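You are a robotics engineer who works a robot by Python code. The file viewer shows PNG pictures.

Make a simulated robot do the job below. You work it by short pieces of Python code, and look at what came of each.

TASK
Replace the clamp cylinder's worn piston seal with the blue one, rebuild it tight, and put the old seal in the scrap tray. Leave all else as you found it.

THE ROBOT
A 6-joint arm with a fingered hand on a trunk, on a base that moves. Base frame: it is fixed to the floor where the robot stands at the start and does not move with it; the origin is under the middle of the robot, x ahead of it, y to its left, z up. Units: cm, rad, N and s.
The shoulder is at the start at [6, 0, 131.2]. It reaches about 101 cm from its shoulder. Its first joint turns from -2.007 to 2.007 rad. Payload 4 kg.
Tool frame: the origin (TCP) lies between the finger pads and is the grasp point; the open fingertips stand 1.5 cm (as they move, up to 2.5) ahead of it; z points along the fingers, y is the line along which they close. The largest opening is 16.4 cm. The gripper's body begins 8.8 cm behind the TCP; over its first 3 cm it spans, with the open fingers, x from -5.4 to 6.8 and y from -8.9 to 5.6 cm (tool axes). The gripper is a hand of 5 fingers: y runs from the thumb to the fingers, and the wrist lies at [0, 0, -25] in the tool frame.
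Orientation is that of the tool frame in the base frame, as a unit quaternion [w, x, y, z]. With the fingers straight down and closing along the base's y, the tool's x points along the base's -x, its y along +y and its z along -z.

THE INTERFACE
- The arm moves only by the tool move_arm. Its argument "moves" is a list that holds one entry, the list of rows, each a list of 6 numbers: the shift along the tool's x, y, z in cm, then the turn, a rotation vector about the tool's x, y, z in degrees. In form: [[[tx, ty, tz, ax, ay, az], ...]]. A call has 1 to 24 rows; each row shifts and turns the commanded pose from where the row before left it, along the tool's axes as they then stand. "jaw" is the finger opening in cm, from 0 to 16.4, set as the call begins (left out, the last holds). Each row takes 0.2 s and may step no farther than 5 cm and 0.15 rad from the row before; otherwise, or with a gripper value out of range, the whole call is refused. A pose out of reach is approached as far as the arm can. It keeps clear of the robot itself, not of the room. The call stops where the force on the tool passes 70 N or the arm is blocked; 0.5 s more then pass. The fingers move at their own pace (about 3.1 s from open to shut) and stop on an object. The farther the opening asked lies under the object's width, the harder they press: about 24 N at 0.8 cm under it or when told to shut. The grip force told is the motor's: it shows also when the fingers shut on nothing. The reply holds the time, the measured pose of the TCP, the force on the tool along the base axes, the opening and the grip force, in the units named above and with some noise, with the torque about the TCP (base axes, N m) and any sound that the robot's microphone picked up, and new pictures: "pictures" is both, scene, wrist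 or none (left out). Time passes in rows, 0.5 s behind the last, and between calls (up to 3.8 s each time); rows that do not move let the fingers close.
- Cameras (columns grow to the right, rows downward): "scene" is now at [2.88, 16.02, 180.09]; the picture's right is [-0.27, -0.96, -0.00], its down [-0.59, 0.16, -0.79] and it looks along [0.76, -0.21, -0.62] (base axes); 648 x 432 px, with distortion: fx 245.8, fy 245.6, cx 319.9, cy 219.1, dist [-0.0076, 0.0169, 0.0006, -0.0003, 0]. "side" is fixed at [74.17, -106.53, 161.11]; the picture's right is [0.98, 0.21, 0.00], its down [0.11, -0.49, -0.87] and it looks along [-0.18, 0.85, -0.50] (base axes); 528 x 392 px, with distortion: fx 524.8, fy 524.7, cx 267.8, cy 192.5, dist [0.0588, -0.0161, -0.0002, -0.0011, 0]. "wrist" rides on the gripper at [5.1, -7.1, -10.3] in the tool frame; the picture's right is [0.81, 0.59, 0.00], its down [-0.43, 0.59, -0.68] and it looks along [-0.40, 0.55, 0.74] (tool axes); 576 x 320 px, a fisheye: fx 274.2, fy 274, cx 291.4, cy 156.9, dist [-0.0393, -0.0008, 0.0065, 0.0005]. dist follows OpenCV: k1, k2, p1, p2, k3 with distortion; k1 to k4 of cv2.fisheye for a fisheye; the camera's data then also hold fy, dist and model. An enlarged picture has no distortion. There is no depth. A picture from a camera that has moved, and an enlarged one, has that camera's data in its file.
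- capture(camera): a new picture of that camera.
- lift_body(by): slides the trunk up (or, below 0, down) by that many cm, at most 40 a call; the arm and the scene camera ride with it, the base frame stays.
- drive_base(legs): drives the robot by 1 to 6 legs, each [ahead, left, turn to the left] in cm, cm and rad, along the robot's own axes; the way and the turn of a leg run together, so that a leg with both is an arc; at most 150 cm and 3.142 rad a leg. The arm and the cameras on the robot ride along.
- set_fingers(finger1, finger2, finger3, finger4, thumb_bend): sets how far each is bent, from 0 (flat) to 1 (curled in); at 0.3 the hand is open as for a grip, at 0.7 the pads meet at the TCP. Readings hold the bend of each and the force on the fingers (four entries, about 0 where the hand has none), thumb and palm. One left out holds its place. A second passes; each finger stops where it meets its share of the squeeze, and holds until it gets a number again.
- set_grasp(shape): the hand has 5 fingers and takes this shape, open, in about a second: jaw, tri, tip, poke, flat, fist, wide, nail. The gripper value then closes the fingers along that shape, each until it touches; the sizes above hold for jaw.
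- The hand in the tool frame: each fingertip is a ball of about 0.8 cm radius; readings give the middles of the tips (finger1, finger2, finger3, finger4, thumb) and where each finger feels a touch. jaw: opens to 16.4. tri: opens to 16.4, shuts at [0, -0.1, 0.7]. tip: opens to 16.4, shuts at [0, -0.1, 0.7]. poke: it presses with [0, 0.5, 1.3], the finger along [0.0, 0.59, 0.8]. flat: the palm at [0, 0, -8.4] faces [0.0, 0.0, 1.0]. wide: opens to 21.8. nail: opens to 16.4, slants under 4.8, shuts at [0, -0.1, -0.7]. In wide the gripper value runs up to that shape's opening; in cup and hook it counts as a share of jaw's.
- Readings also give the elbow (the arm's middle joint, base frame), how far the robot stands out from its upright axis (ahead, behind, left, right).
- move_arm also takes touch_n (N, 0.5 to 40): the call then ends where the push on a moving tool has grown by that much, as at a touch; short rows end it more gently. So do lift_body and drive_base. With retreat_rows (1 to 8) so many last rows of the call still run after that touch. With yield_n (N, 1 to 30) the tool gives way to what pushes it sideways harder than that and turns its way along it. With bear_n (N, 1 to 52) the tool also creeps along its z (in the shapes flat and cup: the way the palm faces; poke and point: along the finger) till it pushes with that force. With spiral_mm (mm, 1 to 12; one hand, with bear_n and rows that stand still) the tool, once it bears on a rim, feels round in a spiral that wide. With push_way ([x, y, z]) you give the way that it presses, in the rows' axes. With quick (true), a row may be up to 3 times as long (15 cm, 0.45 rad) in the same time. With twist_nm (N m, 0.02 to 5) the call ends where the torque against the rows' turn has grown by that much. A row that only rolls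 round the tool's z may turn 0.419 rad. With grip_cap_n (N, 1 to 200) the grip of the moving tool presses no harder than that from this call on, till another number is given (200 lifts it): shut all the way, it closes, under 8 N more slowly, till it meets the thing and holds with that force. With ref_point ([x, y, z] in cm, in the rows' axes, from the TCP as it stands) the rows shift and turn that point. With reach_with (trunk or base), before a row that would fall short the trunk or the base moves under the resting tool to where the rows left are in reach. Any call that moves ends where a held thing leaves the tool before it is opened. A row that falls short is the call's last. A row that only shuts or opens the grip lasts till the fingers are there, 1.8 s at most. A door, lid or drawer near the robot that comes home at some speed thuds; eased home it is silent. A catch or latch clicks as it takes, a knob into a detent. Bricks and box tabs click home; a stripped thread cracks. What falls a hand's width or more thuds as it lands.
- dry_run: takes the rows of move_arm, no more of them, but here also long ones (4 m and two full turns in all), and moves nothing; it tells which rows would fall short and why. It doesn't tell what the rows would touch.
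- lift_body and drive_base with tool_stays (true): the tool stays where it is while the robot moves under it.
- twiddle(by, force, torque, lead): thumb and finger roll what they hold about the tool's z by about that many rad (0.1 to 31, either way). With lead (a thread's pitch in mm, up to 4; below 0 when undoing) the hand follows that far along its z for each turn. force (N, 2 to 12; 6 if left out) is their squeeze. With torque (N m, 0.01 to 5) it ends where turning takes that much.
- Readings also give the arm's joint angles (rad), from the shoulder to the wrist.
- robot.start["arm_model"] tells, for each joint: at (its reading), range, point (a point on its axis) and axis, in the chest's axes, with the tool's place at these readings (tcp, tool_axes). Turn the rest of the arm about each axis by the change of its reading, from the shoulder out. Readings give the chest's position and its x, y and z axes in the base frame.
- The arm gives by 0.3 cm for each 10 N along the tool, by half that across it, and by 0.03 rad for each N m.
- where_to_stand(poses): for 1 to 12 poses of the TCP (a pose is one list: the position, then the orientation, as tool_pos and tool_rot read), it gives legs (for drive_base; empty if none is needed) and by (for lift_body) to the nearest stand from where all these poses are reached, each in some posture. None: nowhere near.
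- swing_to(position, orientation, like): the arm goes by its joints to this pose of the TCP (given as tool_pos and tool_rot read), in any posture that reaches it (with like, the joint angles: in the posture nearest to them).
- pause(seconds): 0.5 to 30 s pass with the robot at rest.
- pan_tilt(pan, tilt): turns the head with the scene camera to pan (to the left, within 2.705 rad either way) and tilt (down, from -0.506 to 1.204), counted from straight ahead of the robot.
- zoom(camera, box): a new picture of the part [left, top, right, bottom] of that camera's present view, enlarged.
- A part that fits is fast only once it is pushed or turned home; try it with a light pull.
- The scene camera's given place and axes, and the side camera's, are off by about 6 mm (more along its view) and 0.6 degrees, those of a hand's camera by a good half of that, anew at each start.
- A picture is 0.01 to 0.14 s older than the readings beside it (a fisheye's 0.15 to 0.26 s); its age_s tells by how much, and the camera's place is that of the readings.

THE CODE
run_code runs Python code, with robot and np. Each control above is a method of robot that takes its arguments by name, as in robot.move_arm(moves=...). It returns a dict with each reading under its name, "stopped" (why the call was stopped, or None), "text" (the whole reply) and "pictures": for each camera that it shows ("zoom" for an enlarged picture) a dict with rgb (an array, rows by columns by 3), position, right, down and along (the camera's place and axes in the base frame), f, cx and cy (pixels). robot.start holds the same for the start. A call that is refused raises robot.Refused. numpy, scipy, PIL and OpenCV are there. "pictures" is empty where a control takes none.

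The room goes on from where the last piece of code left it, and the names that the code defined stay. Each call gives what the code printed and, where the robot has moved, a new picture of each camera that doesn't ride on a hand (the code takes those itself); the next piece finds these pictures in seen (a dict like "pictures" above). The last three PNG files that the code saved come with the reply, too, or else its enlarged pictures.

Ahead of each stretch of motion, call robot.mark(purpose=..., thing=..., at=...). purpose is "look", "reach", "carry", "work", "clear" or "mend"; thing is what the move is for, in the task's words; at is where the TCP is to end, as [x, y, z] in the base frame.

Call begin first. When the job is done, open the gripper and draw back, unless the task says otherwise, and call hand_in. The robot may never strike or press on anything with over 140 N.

Request:
begin()

```text
The code runs in /workdir/runs/start0.
time_s: 0.0
tool_pos: [31.99, -36.7, 107.2]
tool_rot: [-0.001, 0.001, 1.0, 0.0]
force: [-0.3, -0.8, -0.3]
moment: [0.0, -0.01, -0.01]
grip_width: 16.4
grasp_force: 0.1
shape: jaw
bend: [0.3, 0.3, 0.3, 0.3, 0.3]
finger forces: [0.0, 0.1, 0.1, 0.0, 0.1, 0.0]
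fingertips: [[8.48, -2.75, 0.67], [5.34, 7.3, 0.65], [-5.3, 7.32, 0.72], [-8.54, -2.82, 0.69], [0.05, -9.01, 0.67]]
joint angles: [0.955, 0.4, 0.0, 2.094, 0.0, 0.648, -2.525]
elbow: [16.07, -14.13, 162.17]
trunk travel left (down, up): [-84.0, 15.0]
robot x, y, heading: [0.07, 0.11, 0.001]
stands out: [41.6, 30.8, 30.8, 46.5]
chest position: [0.21, -0.04, 131.11]
chest axes: [[1.0, 0.0, -0.0006], [0.0, 1.0, 0.0005], [0.0006, -0.0005, 1.0]]
head pan, tilt: [-0.271, 0.661]
at 0 s; pictures: scene, side
```

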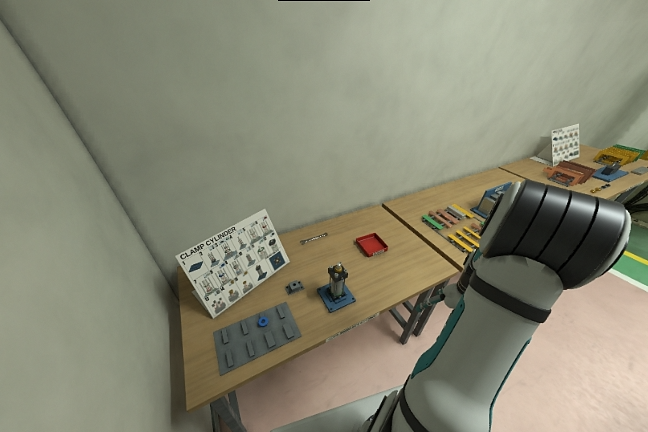

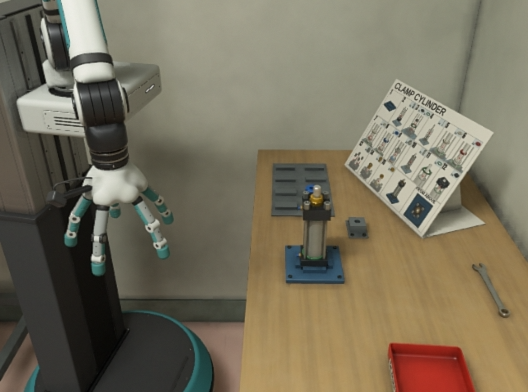

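```python
from PIL import Image
import numpy as np, cv2
def sv(p,name):
    Image.fromarray(p['rgb'] if isinstance(p,dict) else p).save(name)
print(robot.start.keys())
print(robot.start['arm_model'])
r=robot.zoom(camera='scene',box=[170,200,300,325]); sv(r['pictures']['zoom'],'z1.png')
print(r['text'], {k:v for k,v in r['pictures']['zoom'].items() if k!='rgb'}, r['pictures']['zoom']['rgb'].shape)
r=robot.zoom(camera='side',box=[335,70,505,245]); sv(r['pictures']['zoom'],'z2.png')
r=robot.zoom(camera='side',box=[260,160,380,295]); sv(r['pictures']['zoom'],'z3.png')
```

```text
dict_keys(['stopped', 'text', 'time_s', 'tool_pos', 'tool_rot', 'force', 'moment', 'grip_width', 'grasp_force', 'shape', 'bend', 'finger forces', 'fingertips', 'joint angles', 'elbow', 'trunk travel left (down, up)', 'robot x, y, heading', 'stands out', 'chest position', 'chest axes', 'head pan, tilt', 'pictures', 'arm_model'])
{'at': [0.95452, 0.40003, 0.0, 2.09387, -0.00017, 0.64769, -2.52532], 'range': [[-1.95477, 1.95477], [-0.31416, 2.70526], [0.0, 0.0], [0.03491, 2.56563], [-2.86234, 2.86234], [-1.41372, 1.41372], [-3.00197, 3.00197]], 'point': [[5.92, 0.06, -9.96], [5.92, 0.07, 0.04], [8.29, -3.29, 9.79], [15.91, -14.05, 31.02], [22.22, -22.96, 23.07], [31.82, -36.51, 1.16], [31.83, -36.51, -5.84]], 'axis': [[0.0006, -0.0005, -1.0], [0.8161, 0.578, 0.0002], [0.0, 0.0, 0.0], [0.8161, 0.578, 0.0002], [0.3492, -0.4928, -0.797], [0.816, 0.5781, 0.0001], [0.0005, -0.0005, -1.0]], 'slides': [False, False, False, False, False, False, False], 'tcp': [31.84, -36.52, -23.84], 'tool_axes': [[-1.0, -0.0001, -0.0005], [-0.0001, 1.0, -0.0005], [0.0005, -0.0005, -1.0]]}
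3.49 times; it has an f, cx and cy of its own {'position': array([  2.88,  16.02, 180.09]), 'right': array([-2.672e-01, -9.636e-01, -3.000e-04]), 'down': array([-0.5929,  0.1647, -0.7883]), 'along': array([ 0.7597, -0.2104, -0.6153]), 'f': 856.9, 'cx': 619.9, 'cy': 66.9, 'age_s': 0.111} (436, 648, 3)
at 0 s; pictures: z1.png, z2.png, z3.png
```

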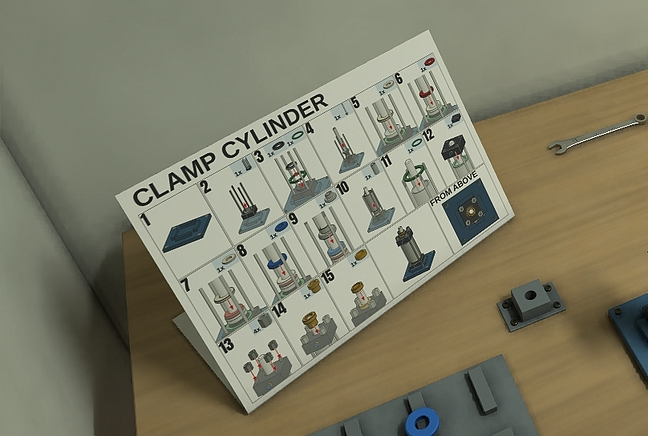

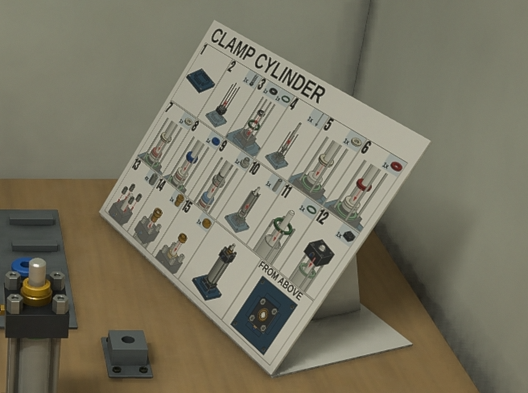

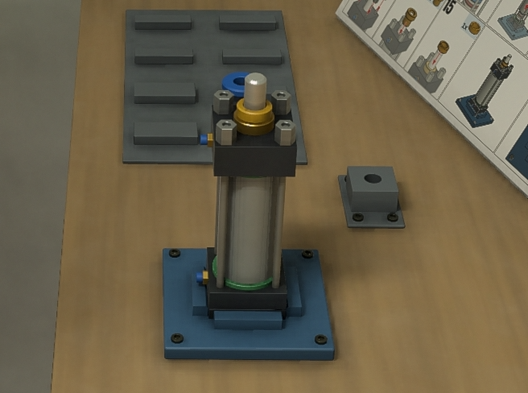

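```python
def Z(cam,box,name=None,scale=1):
    r=robot.zoom(camera=cam,box=box); p=r['pictures']['zoom']
    if name:
        im=Image.fromarray(p['rgb'])
        if scale!=1: im=im.resize((int(im.width*scale),int(im.height*scale)),Image.LANCZOS)
        im.save(name)
    return p
Z('scene',[175,235,240,290],'z1.png',2)
Z('scene',[225,205,292,262],'z2.png',2)
Z('scene',[195,262,262,320],'z3.png',2)
```

```text
at 0 s; pictures: z1.png, z2.png, z3.png
```

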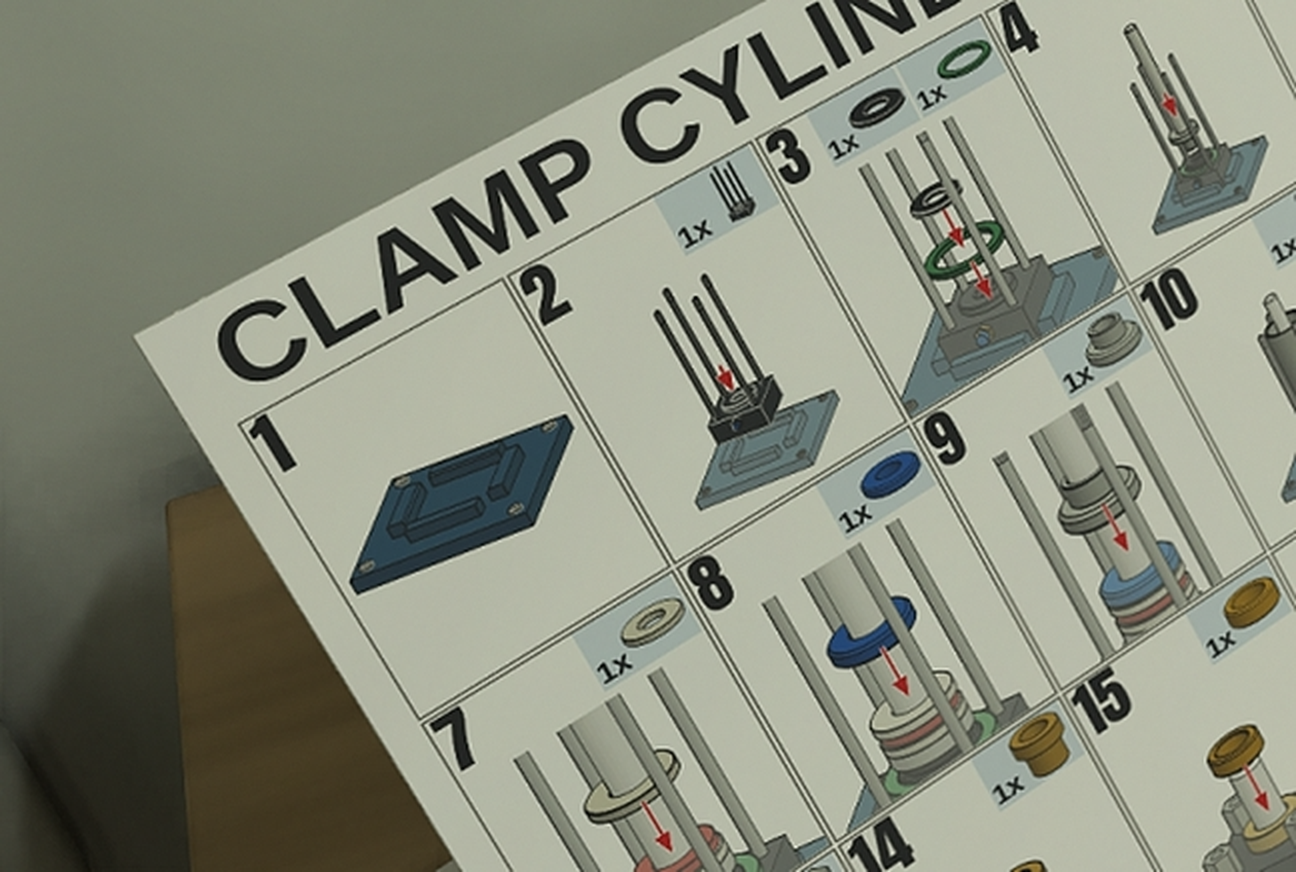

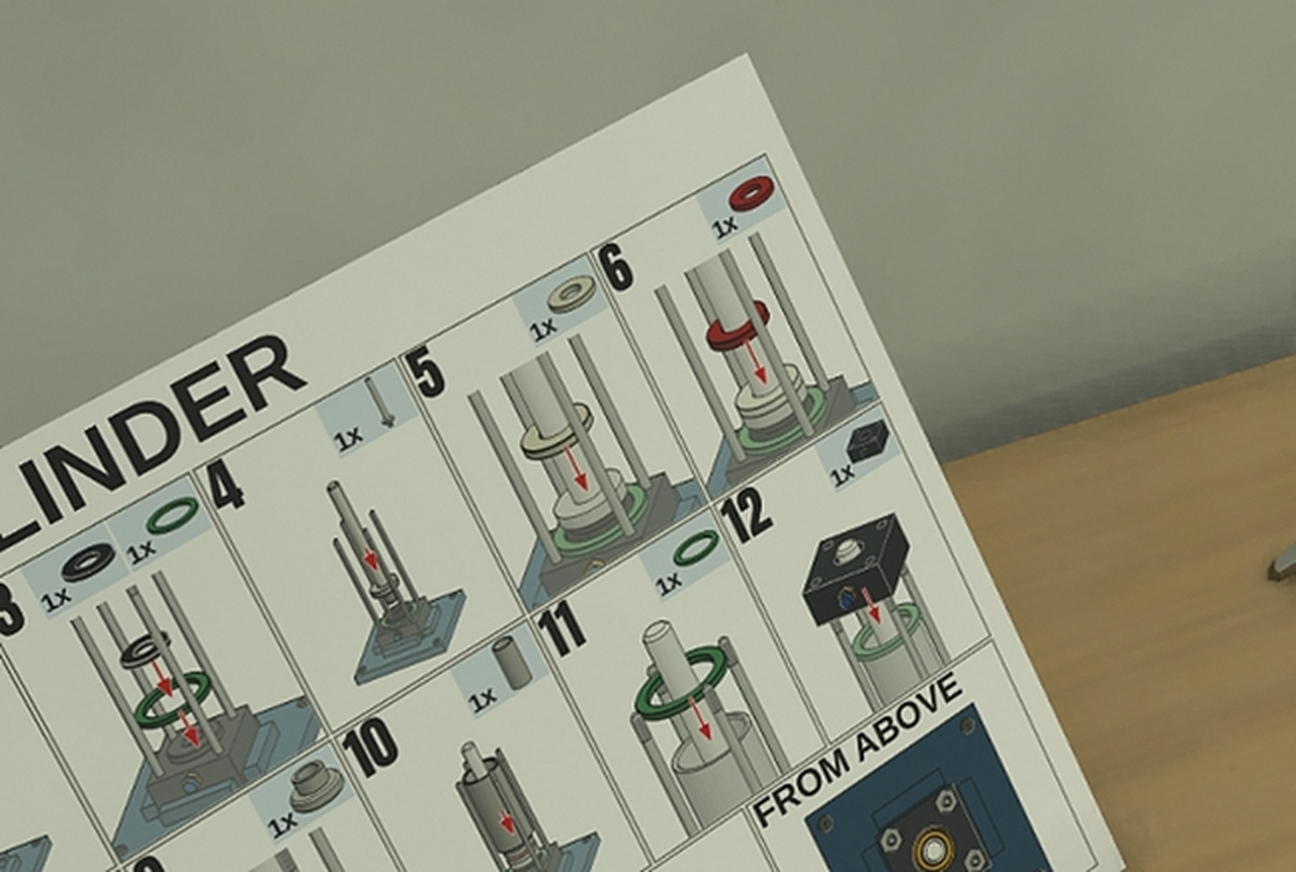

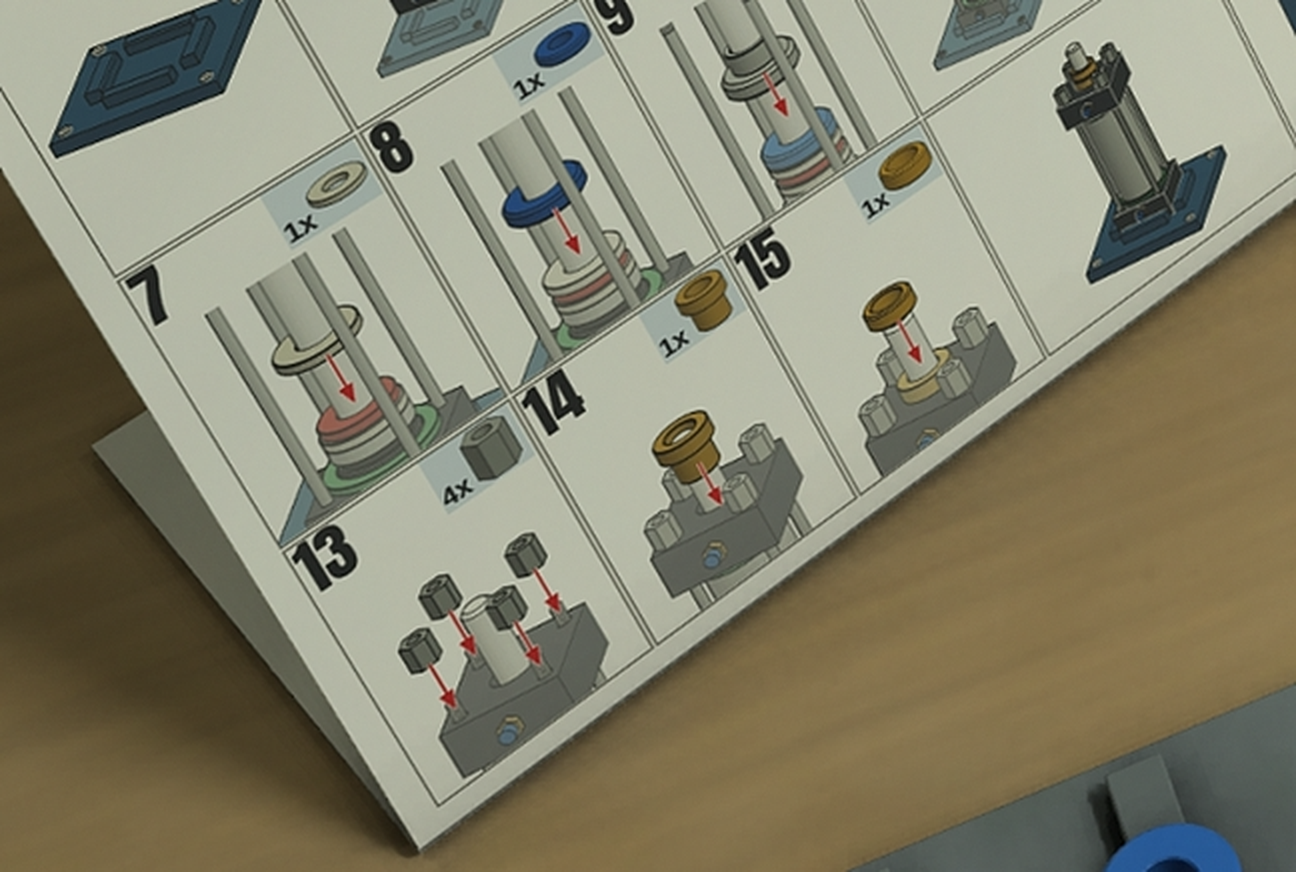

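```python
Z('side',[365,85,445,150],'z1.png',2)
Z('side',[415,110,495,180],'z2.png',2)
Z('side',[345,125,430,200],'z3.png',2)
```

```text
at 0 s; pictures: z1.png, z2.png, z3.png
```

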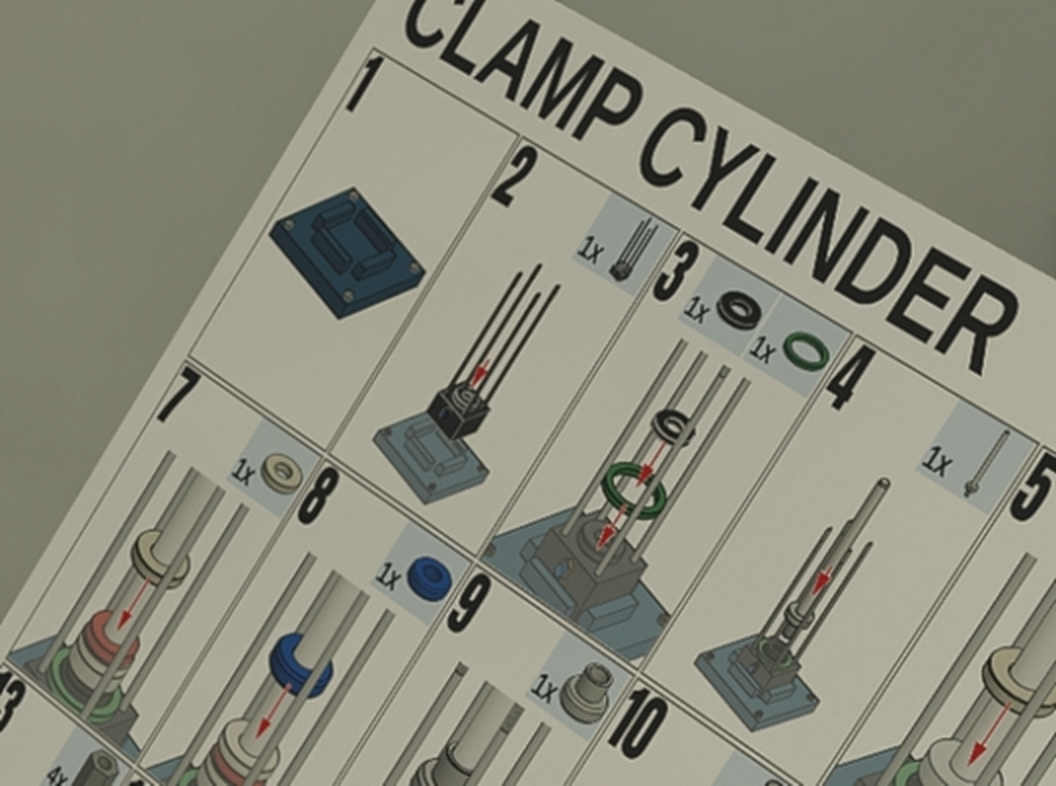

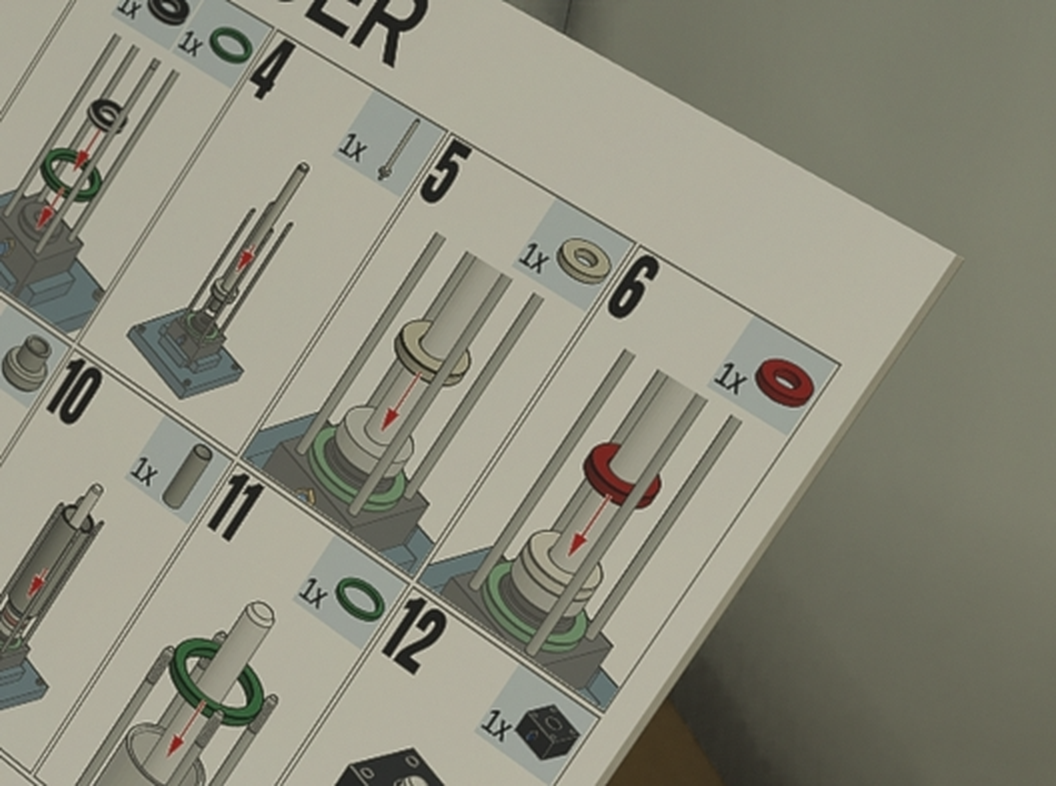

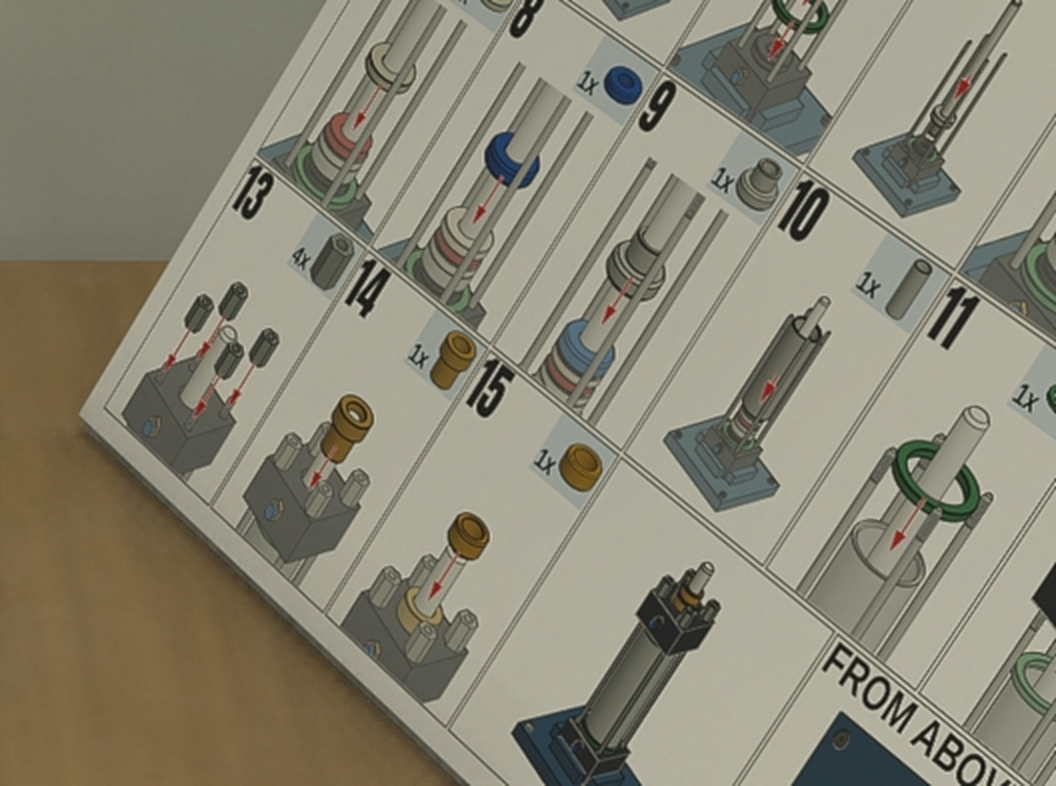

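```python
Z('side',[280,175,352,235],'z1.png',2)
Z('side',[275,225,355,290],'z2.png',2)
Z('scene',[305,255,370,318],'z3.png',2)
```

```text
at 0 s; pictures: z1.png, z2.png, z3.png
```

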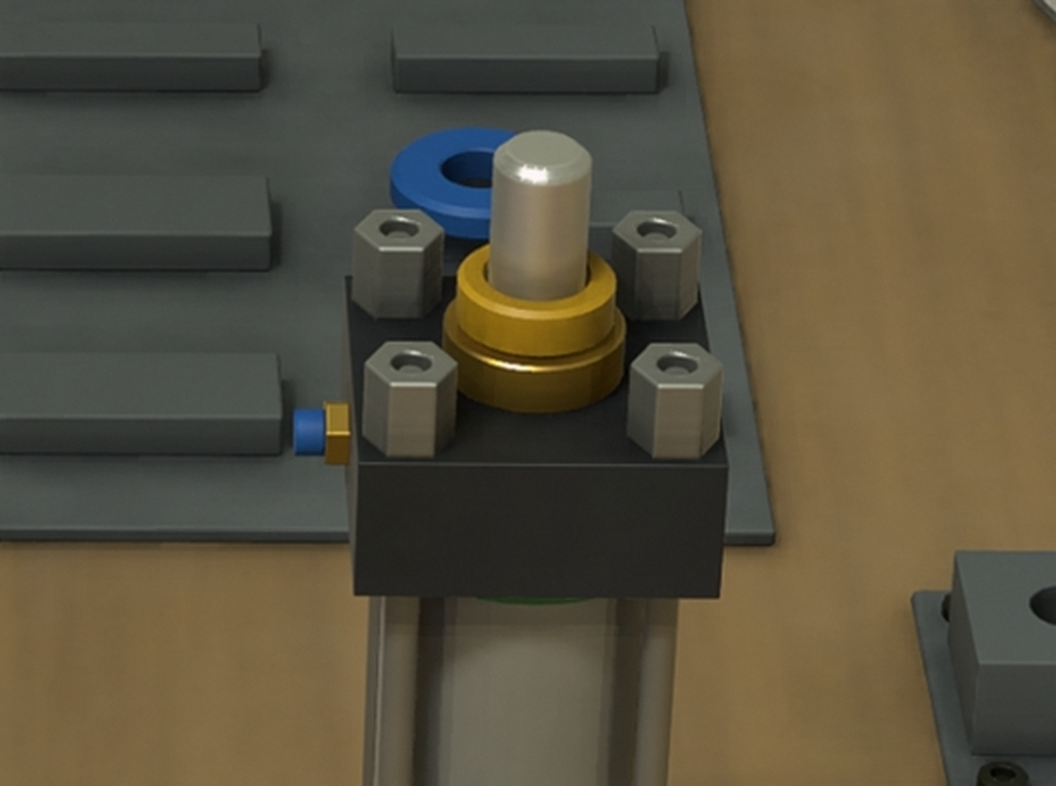

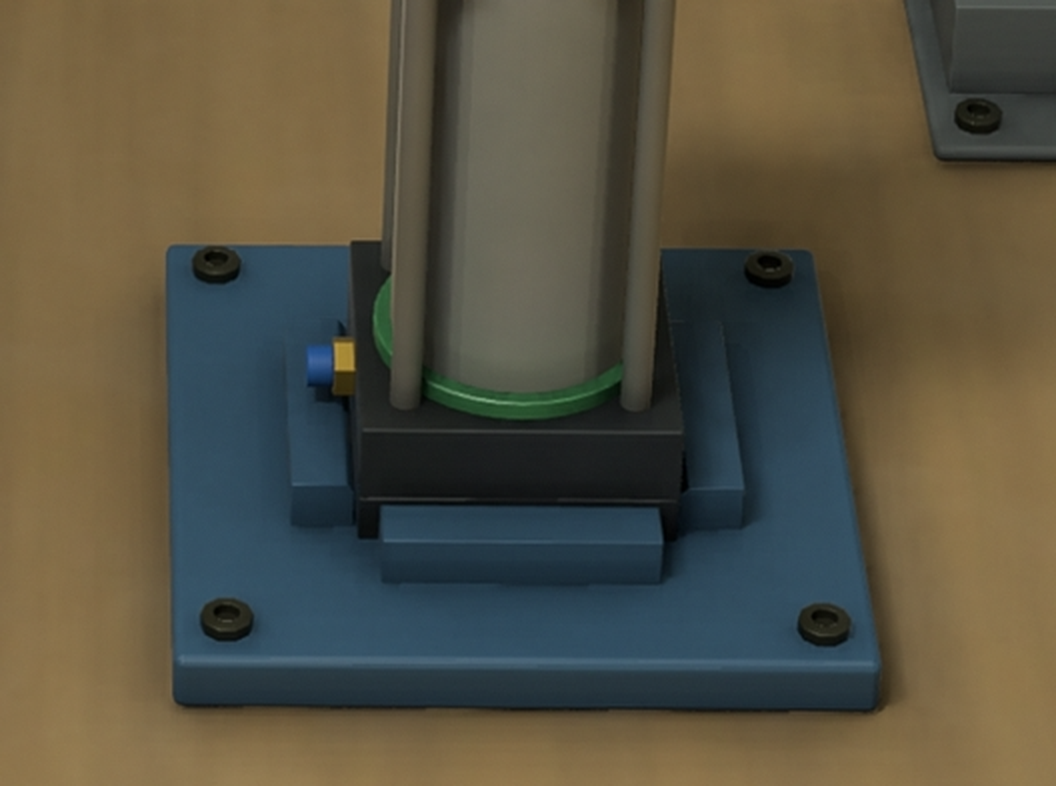

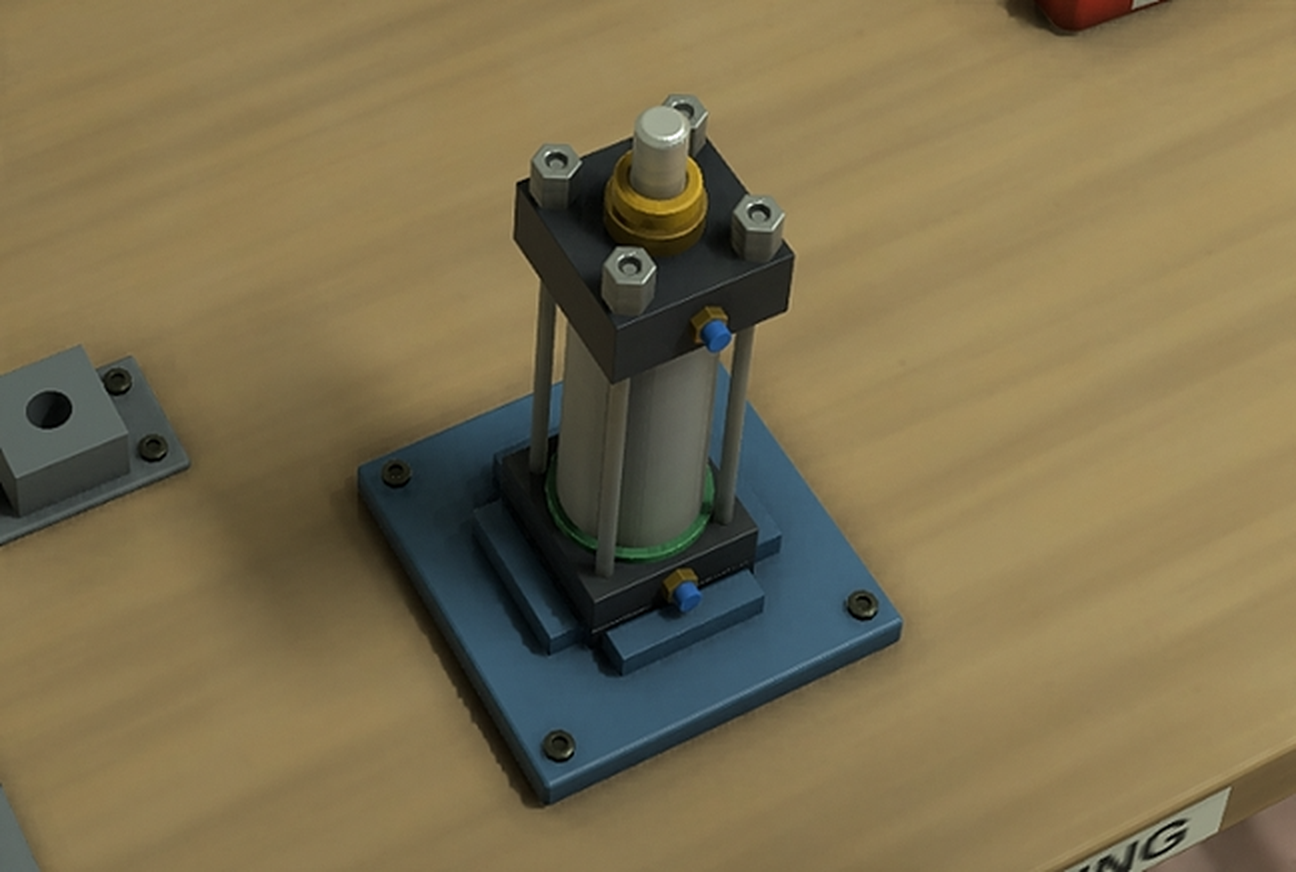

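```python
Z('scene',[205,295,310,380],'z1.png',2)
Z('scene',[280,220,400,300],'z2.png',2)
Z('scene',[310,290,430,360],'z3.png',2)
```

```text
at 0 s; pictures: z1.png, z2.png, z3.png
```

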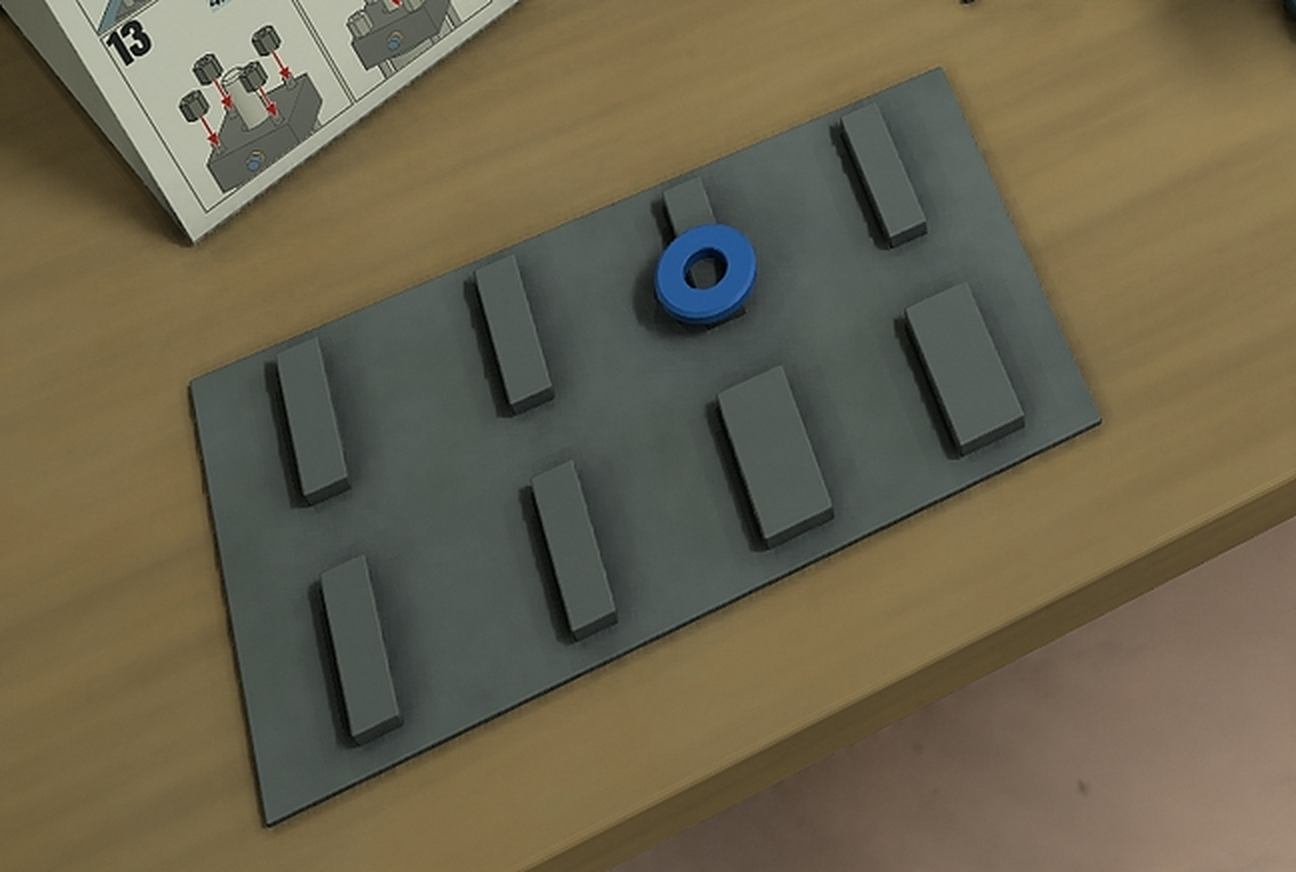

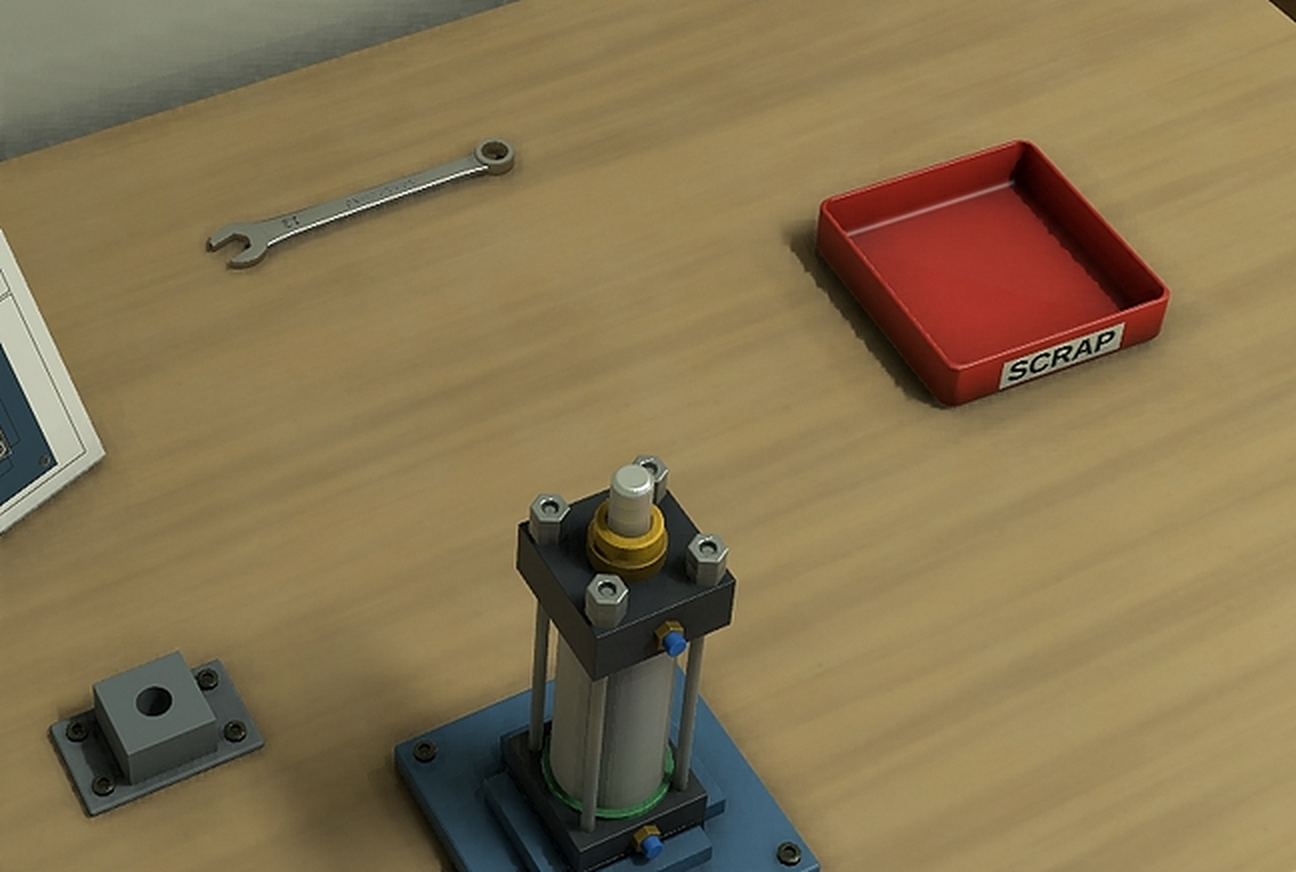

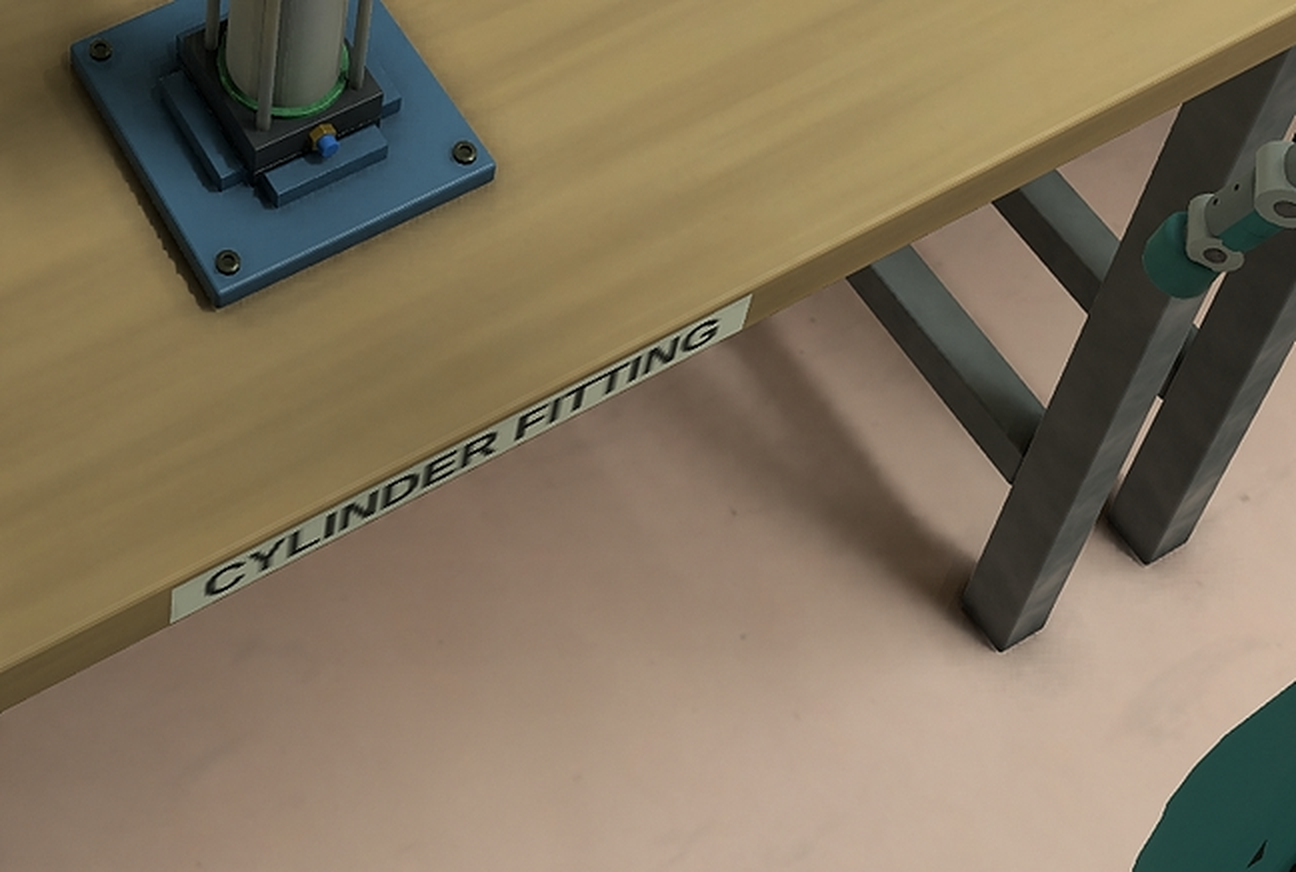

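```python
import pickle
from scipy.spatial.transform import Rotation as Rot
from scipy.optimize import least_squares
np.set_printoptions(precision=3,suppress=True,linewidth=150)
P={}
P['sideTop']=Z('side',[280,175,352,235]); P['sideBot']=Z('side',[275,225,355,290]); P['scCyl']=Z('scene',[305,255,370,318])
P['scMat']=Z('scene',[205,295,310,380]); P['scTray']=Z('scene',[280,220,400,300]); P['sideAll']=Z('side',[260,160,380,295])
def ray(p,u,v,s=1):
    u=(u+0.5)/s-0.5; v=(v+0.5)/s-0.5
    d=np.array(p['along'])+np.array(p['right'])*(u-p['cx'])/p['f']+np.array(p['down'])*(v-p['cy'])/p['f']
    return np.array(p['position'],float),d/np.linalg.norm(d)
def tri(*rays):
    A=np.zeros((3,3));b=np.zeros(3)
    for o,d in rays:
        M=np.eye(3)-np.outer(d,d);A+=M;b+=M@o
    x=np.linalg.solve(A,b)
    return x,[round(float(np.linalg.norm(np.cross(x-o,d))),2) for o,d in rays]
def onz(r,z):
    o,d=r; return o+d*(z-o[2])/d[2]
def proj(p,X,s=1):
    d=np.array(X,float)-p['position']
    u=p['cx']+p['f']*(d@p['right'])/(d@p['along']); v=p['cy']+p['f']*(d@p['down'])/(d@p['along'])
    return np.stack([(u+.5)*s-.5,(v+.5)*s-.5],-1)
pairs={
'rodtop':(('sideTop',542,148),('scCyl',661,123)),
'nut -x -y':(('sideTop',410,359),('scCyl',759,212)),
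'nut +x -y':(('sideTop',677,361),('scCyl',684,108)),
'nut -x +y':(('sideTop',399,227),('scCyl',629,265)),
'nut +x +y':(('sideTop',656,228),('scCyl',556,160)),
'head -x-y top':(('sideTop',357,462),('scCyl',795,252)),
'head -x-y bot':(('sideTop',355,595),('scCyl',788,309)),
'head -x+y top':(('sideTop',346,277),('scCyl',616,322)),
'bolt -x-y':(('sideBot',227,612),('scCyl',863,602)),
'bolt -x+y':(('sideBot',217,260),('scCyl',559,743)),
'bolt +x+y':(('sideBot',769,264),('scCyl',396,470)),
'plate -x-y top':(('sideBot',174,660),('scCyl',902,620)),
'plate -x-y bot':(('sideBot',174,706),('scCyl',900,640)),
'cap -x-y top':(('sideBot',361,431),('scCyl',757,531)),
}
for k,(a,b) in pairs.items():
    print(k,*tri(ray(P[a[0]],a[1],a[2],2),ray(P[b[0]],b[1],b[2],2)))
print('holder',*tri(ray(P['sideAll'],373,179),ray(P['scTray'],153,701,2)))
print('seal',*tri(ray(P['sideTop'],476,169,2),ray(P['scMat'],706,268,2)))
print('mat +x-y',*tri(ray(P['sideTop'],775,537,2),ray(P['scMat'],940,68,2)))
print('mat -x-y',*tri(ray(P['sideAll'],123,161),ray(P['scMat'],1101,420,2)))
print('mat -x+y',*tri(ray(P['sideAll'],126,11),ray(P['scMat'],266,824,2)))
print('mat +x+y',*tri(ray(P['sideAll'],282,11),ray(P['scMat'],190,381,2)))
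w=robot.capture(camera='wrist'); sv(w['pictures']['wrist'],'z1.png'); print({k:v for k,v in w['pictures']['wrist'].items() if k!='rgb'})
```

```text
rodtop [ 63.84   -8.656 106.316] [0.36, 0.36]
nut -x -y [ 62.167 -11.206 103.573] [0.36, 0.36]
nut +x -y [ 66.423 -10.404 103.632] [0.38, 0.38]
nut -x +y [ 61.338  -6.986 103.57 ] [0.36, 0.36]
nut +x +y [ 65.556  -6.14  103.606] [0.36, 0.36]
head -x-y top [ 61.546 -12.214 102.154] [0.41, 0.41]
head -x-y bot [ 61.587 -12.198  99.562] [0.39, 0.39]
head -x+y top [ 60.461  -6.415 102.202] [0.44, 0.44]
bolt -x-y [ 59.688 -15.04   86.426] [0.46, 0.46]
bolt -x+y [57.527 -4.275 86.473] [0.45, 0.45]
bolt +x+y [68.315 -2.091 86.543] [0.47, 0.47]
plate -x-y top [ 58.939 -16.125  86.051] [0.5, 0.5]
plate -x-y bot [ 58.946 -16.15   84.975] [0.48, 0.48]
cap -x-y top [ 61.615 -12.022  88.669] [0.45, 0.45]
holder [72.863  8.532 87.701] [0.47, 0.47]
seal [58.976 23.743 87.449] [0.44, 0.44]
mat +x-y [66.708 13.497 85.391] [0.44, 0.44]
mat -x-y [50.074 10.071 85.422] [0.41, 0.41]
mat -x+y [44.087 39.926 85.498] [0.44, 0.44]
mat +x+y [60.737 43.328 85.637] [0.41, 0.41]
{'position': array([ 26.93, -43.74, 117.5 ]), 'right': array([-0.809,  0.588,  0.001]), 'down': array([0.433, 0.595, 0.677]), 'along': array([ 0.398,  0.548, -0.736]), 'f': 274.2, 'cx': 291.4, 'cy': 156.9, 'fy': 274.0, 'dist': array([-0.039, -0.001,  0.006,  0.001]), 'model': 'fisheye', 'age_s': 0.197}
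at 0 s; pictures: z1.png
```

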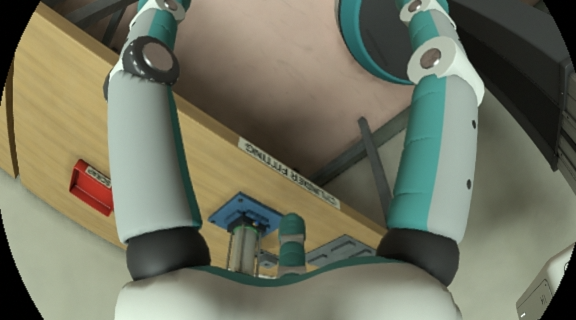

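```python
def q2R(q): return Rot.from_quat([q[1],q[2],q[3],q[0]]).as_matrix()
def R2q(R):
    q=Rot.from_matrix(R).as_quat(); return [q[3],q[0],q[1],q[2]]
S=robot.start
p=Z('side',[20,140,220,290]); P['hand0']=p
im=cv2.resize(p['rgb'],None,fx=2,fy=2,interpolation=cv2.INTER_CUBIC)
R0=q2R(S['tool_rot']);t0=np.array(S['tool_pos'])
for f in S['fingertips']:
    uv=proj(p,t0+R0@np.array(f),2); print(uv); cv2.circle(im,tuple(int(round(a)) for a in uv),3,(255,0,0),-1)
sv(im,'z1.png')
print('tray',[onz(ray(P['scTray'],u,v,2),87.8) for u,v in [(820,203),(1025,140),(1170,293),(955,370)]])
print('wrench',[onz(ray(P['scTray'],u,v,2),85.4) for u,v in [(235,245),(495,153)]])
print('edge',[onz(ray(P['scMat'],u,v,2),85) for u,v in [(525,870),(1295,480)]])
print('board',[onz(ray(P['scMat'],192,242,2),85), onz(ray(P['scTray'],103,455,2),85)])
ribs=[[(843,118),(877,102),(926,222),(890,238)],[(665,193),(700,178),(745,305),(708,320)],[(476,270),(514,255),(553,389),(513,404)],[(277,353),(318,337),(350,478),(307,494)],
[(906,309),(967,281),(1025,417),(962,445)],[(718,393),(781,365),(833,507),(768,537)],[(532,477),(573,460),(617,613),(574,630)],[(322,573),(365,555),(402,715),(356,734)]]
for rb in ribs:
    c=np.array([onz(ray(P['scMat'],u,v,2),86.4) for u,v in rb]); print(c.mean(0),np.linalg.norm(c[0]-c[1]).round(2),np.linalg.norm(c[1]-c[2]).round(2))
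```

```text
[258.296 541.008]
[481.319 395.695]
[753.493 431.732]
[728.225 608.961]
[395.116 688.752]
tray [array([ 94.739, -30.146,  87.8  ]), array([ 96.427, -42.441,  87.8  ]), array([ 83.985, -44.324,  87.8  ]), array([ 81.999, -31.903,  87.8  ])]
wrench [array([102.233,  -0.957,  85.4  ]), array([105.525, -15.977,  85.4  ])]
edge [array([40.999, 31.906, 85.   ]), array([46.551,  3.704, 85.   ])]
board [array([67.613, 44.014, 85.   ]), array([90.121,  8.097, 85.   ])]
[62.498 16.653 86.4  ] 1.51 6.01
[60.976 24.012 86.4  ] 1.45 6.06
[59.584 31.404 86.4  ] 1.48 6.09
[58.15  38.794 86.4  ] 1.52 6.08
[53.611 14.846 86.4  ] 2.53 6.04
[52.186 22.216 86.4  ] 2.46 5.99
[50.693 29.593 86.4  ] 1.51 6.06
[49.228 36.951 86.4  ] 1.5 6.01
at 0 s; pictures: z1.png
```

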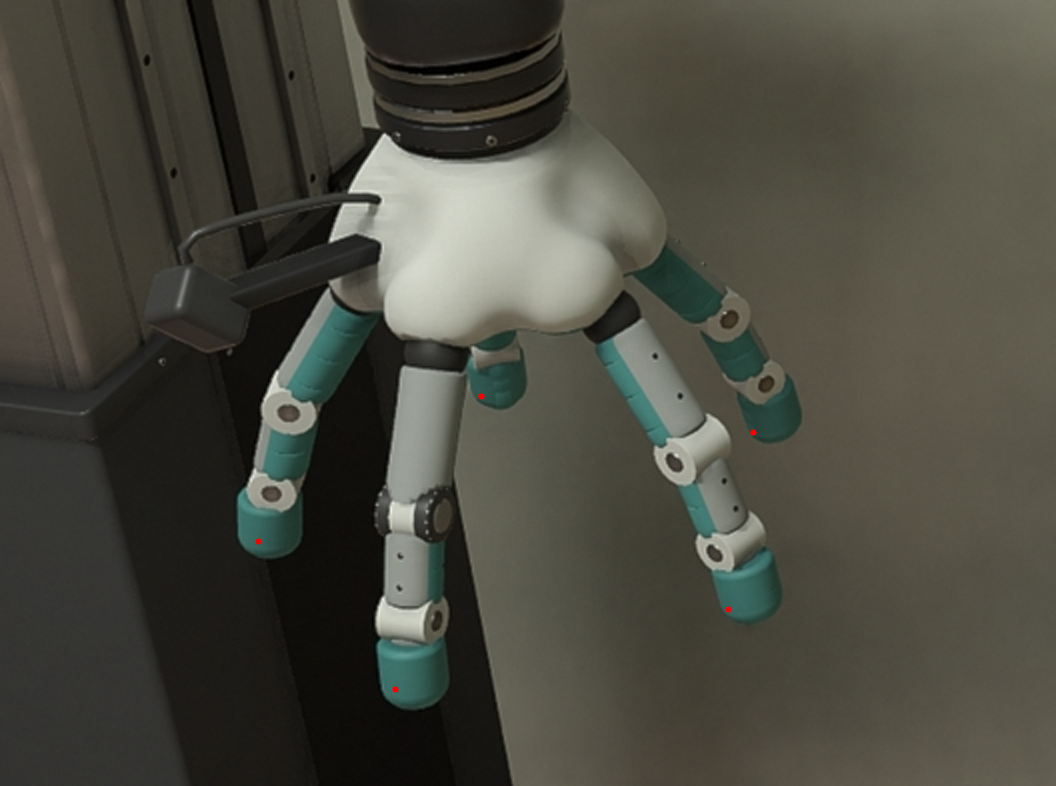

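```python
p=Z('side',[55,205,145,280],'z1.png',2); P['hand1']=p; print(p['f'])
for f in S['fingertips']:
    X=t0+R0@np.array(f); print(proj(p,X,2), (X-p['position'])@p['along'], 2*p['f']/((X-p['position'])@p['along']))
p=Z('side',[110,180,190,265],'z2.png',2); P['hand2']=p; print(p['f'])
for f in S['fingertips']:
    X=t0+R0@np.array(f); print(proj(p,X,2), (X-p['position'])@p['along'], 2*p['f']/((X-p['position'])@p['along']))
Z('scene',[425,255,485,320],'z3.png',2)
print(S['text'])
```

```text
2758.0
[200.629 402.204] 93.42099538312922 59.04454322476773
[647.42  111.091] 101.32378802293795 54.43933855642343
[1192.678  183.286] 99.40108157544084 55.492353931919844
[1142.058  538.335] 90.21310373066655 61.14411068782374
[474.725 698.184] 86.56471182285036 63.72111549667228
2432.2
[-216.503  584.771] 93.42099538312922 52.069665711124024
[177.509 328.047] 101.32378802293795 48.008469629054765
[658.356 391.713] 99.40108157544084 48.937093268025905
[613.716 704.821] 90.21310373066655 53.92121320338103
[ 25.215 845.787] 86.56471182285036 56.19379880747147
time_s: 0.0
tool_pos: [31.99, -36.7, 107.2]
tool_rot: [-0.001, 0.001, 1.0, 0.0]
force: [-0.3, -0.8, -0.3]
moment: [0.0, -0.01, -0.01]
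grip_width: 16.4
grasp_force: 0.1
shape: jaw
bend: [0.3, 0.3, 0.3, 0.3, 0.3]
finger forces: [0.0, 0.1, 0.1, 0.0, 0.1, 0.0]
fingertips: [[8.48, -2.75, 0.67], [5.34, 7.3, 0.65], [-5.3, 7.32, 0.72], [-8.54, -2.82, 0.69], [0.05, -9.01, 0.67]]
joint angles: [0.955, 0.4, 0.0, 2.094, 0.0, 0.648, -2.525]
elbow: [16.07, -14.13, 162.17]
trunk travel left (down, up): [-84.0, 15.0]
robot x, y, heading: [0.07, 0.11, 0.001]
stands out: [41.6, 30.8, 30.8, 46.5]
chest position: [0.21, -0.04, 131.11]
chest axes: [[1.0, 0.0, -0.0006], [0.0, 1.0, 0.0005], [0.0006, -0.0005, 1.0]]
head pan, tilt: [-0.271, 0.661]
at 0 s; pictures: z1.png, z2.png, z3.png
```

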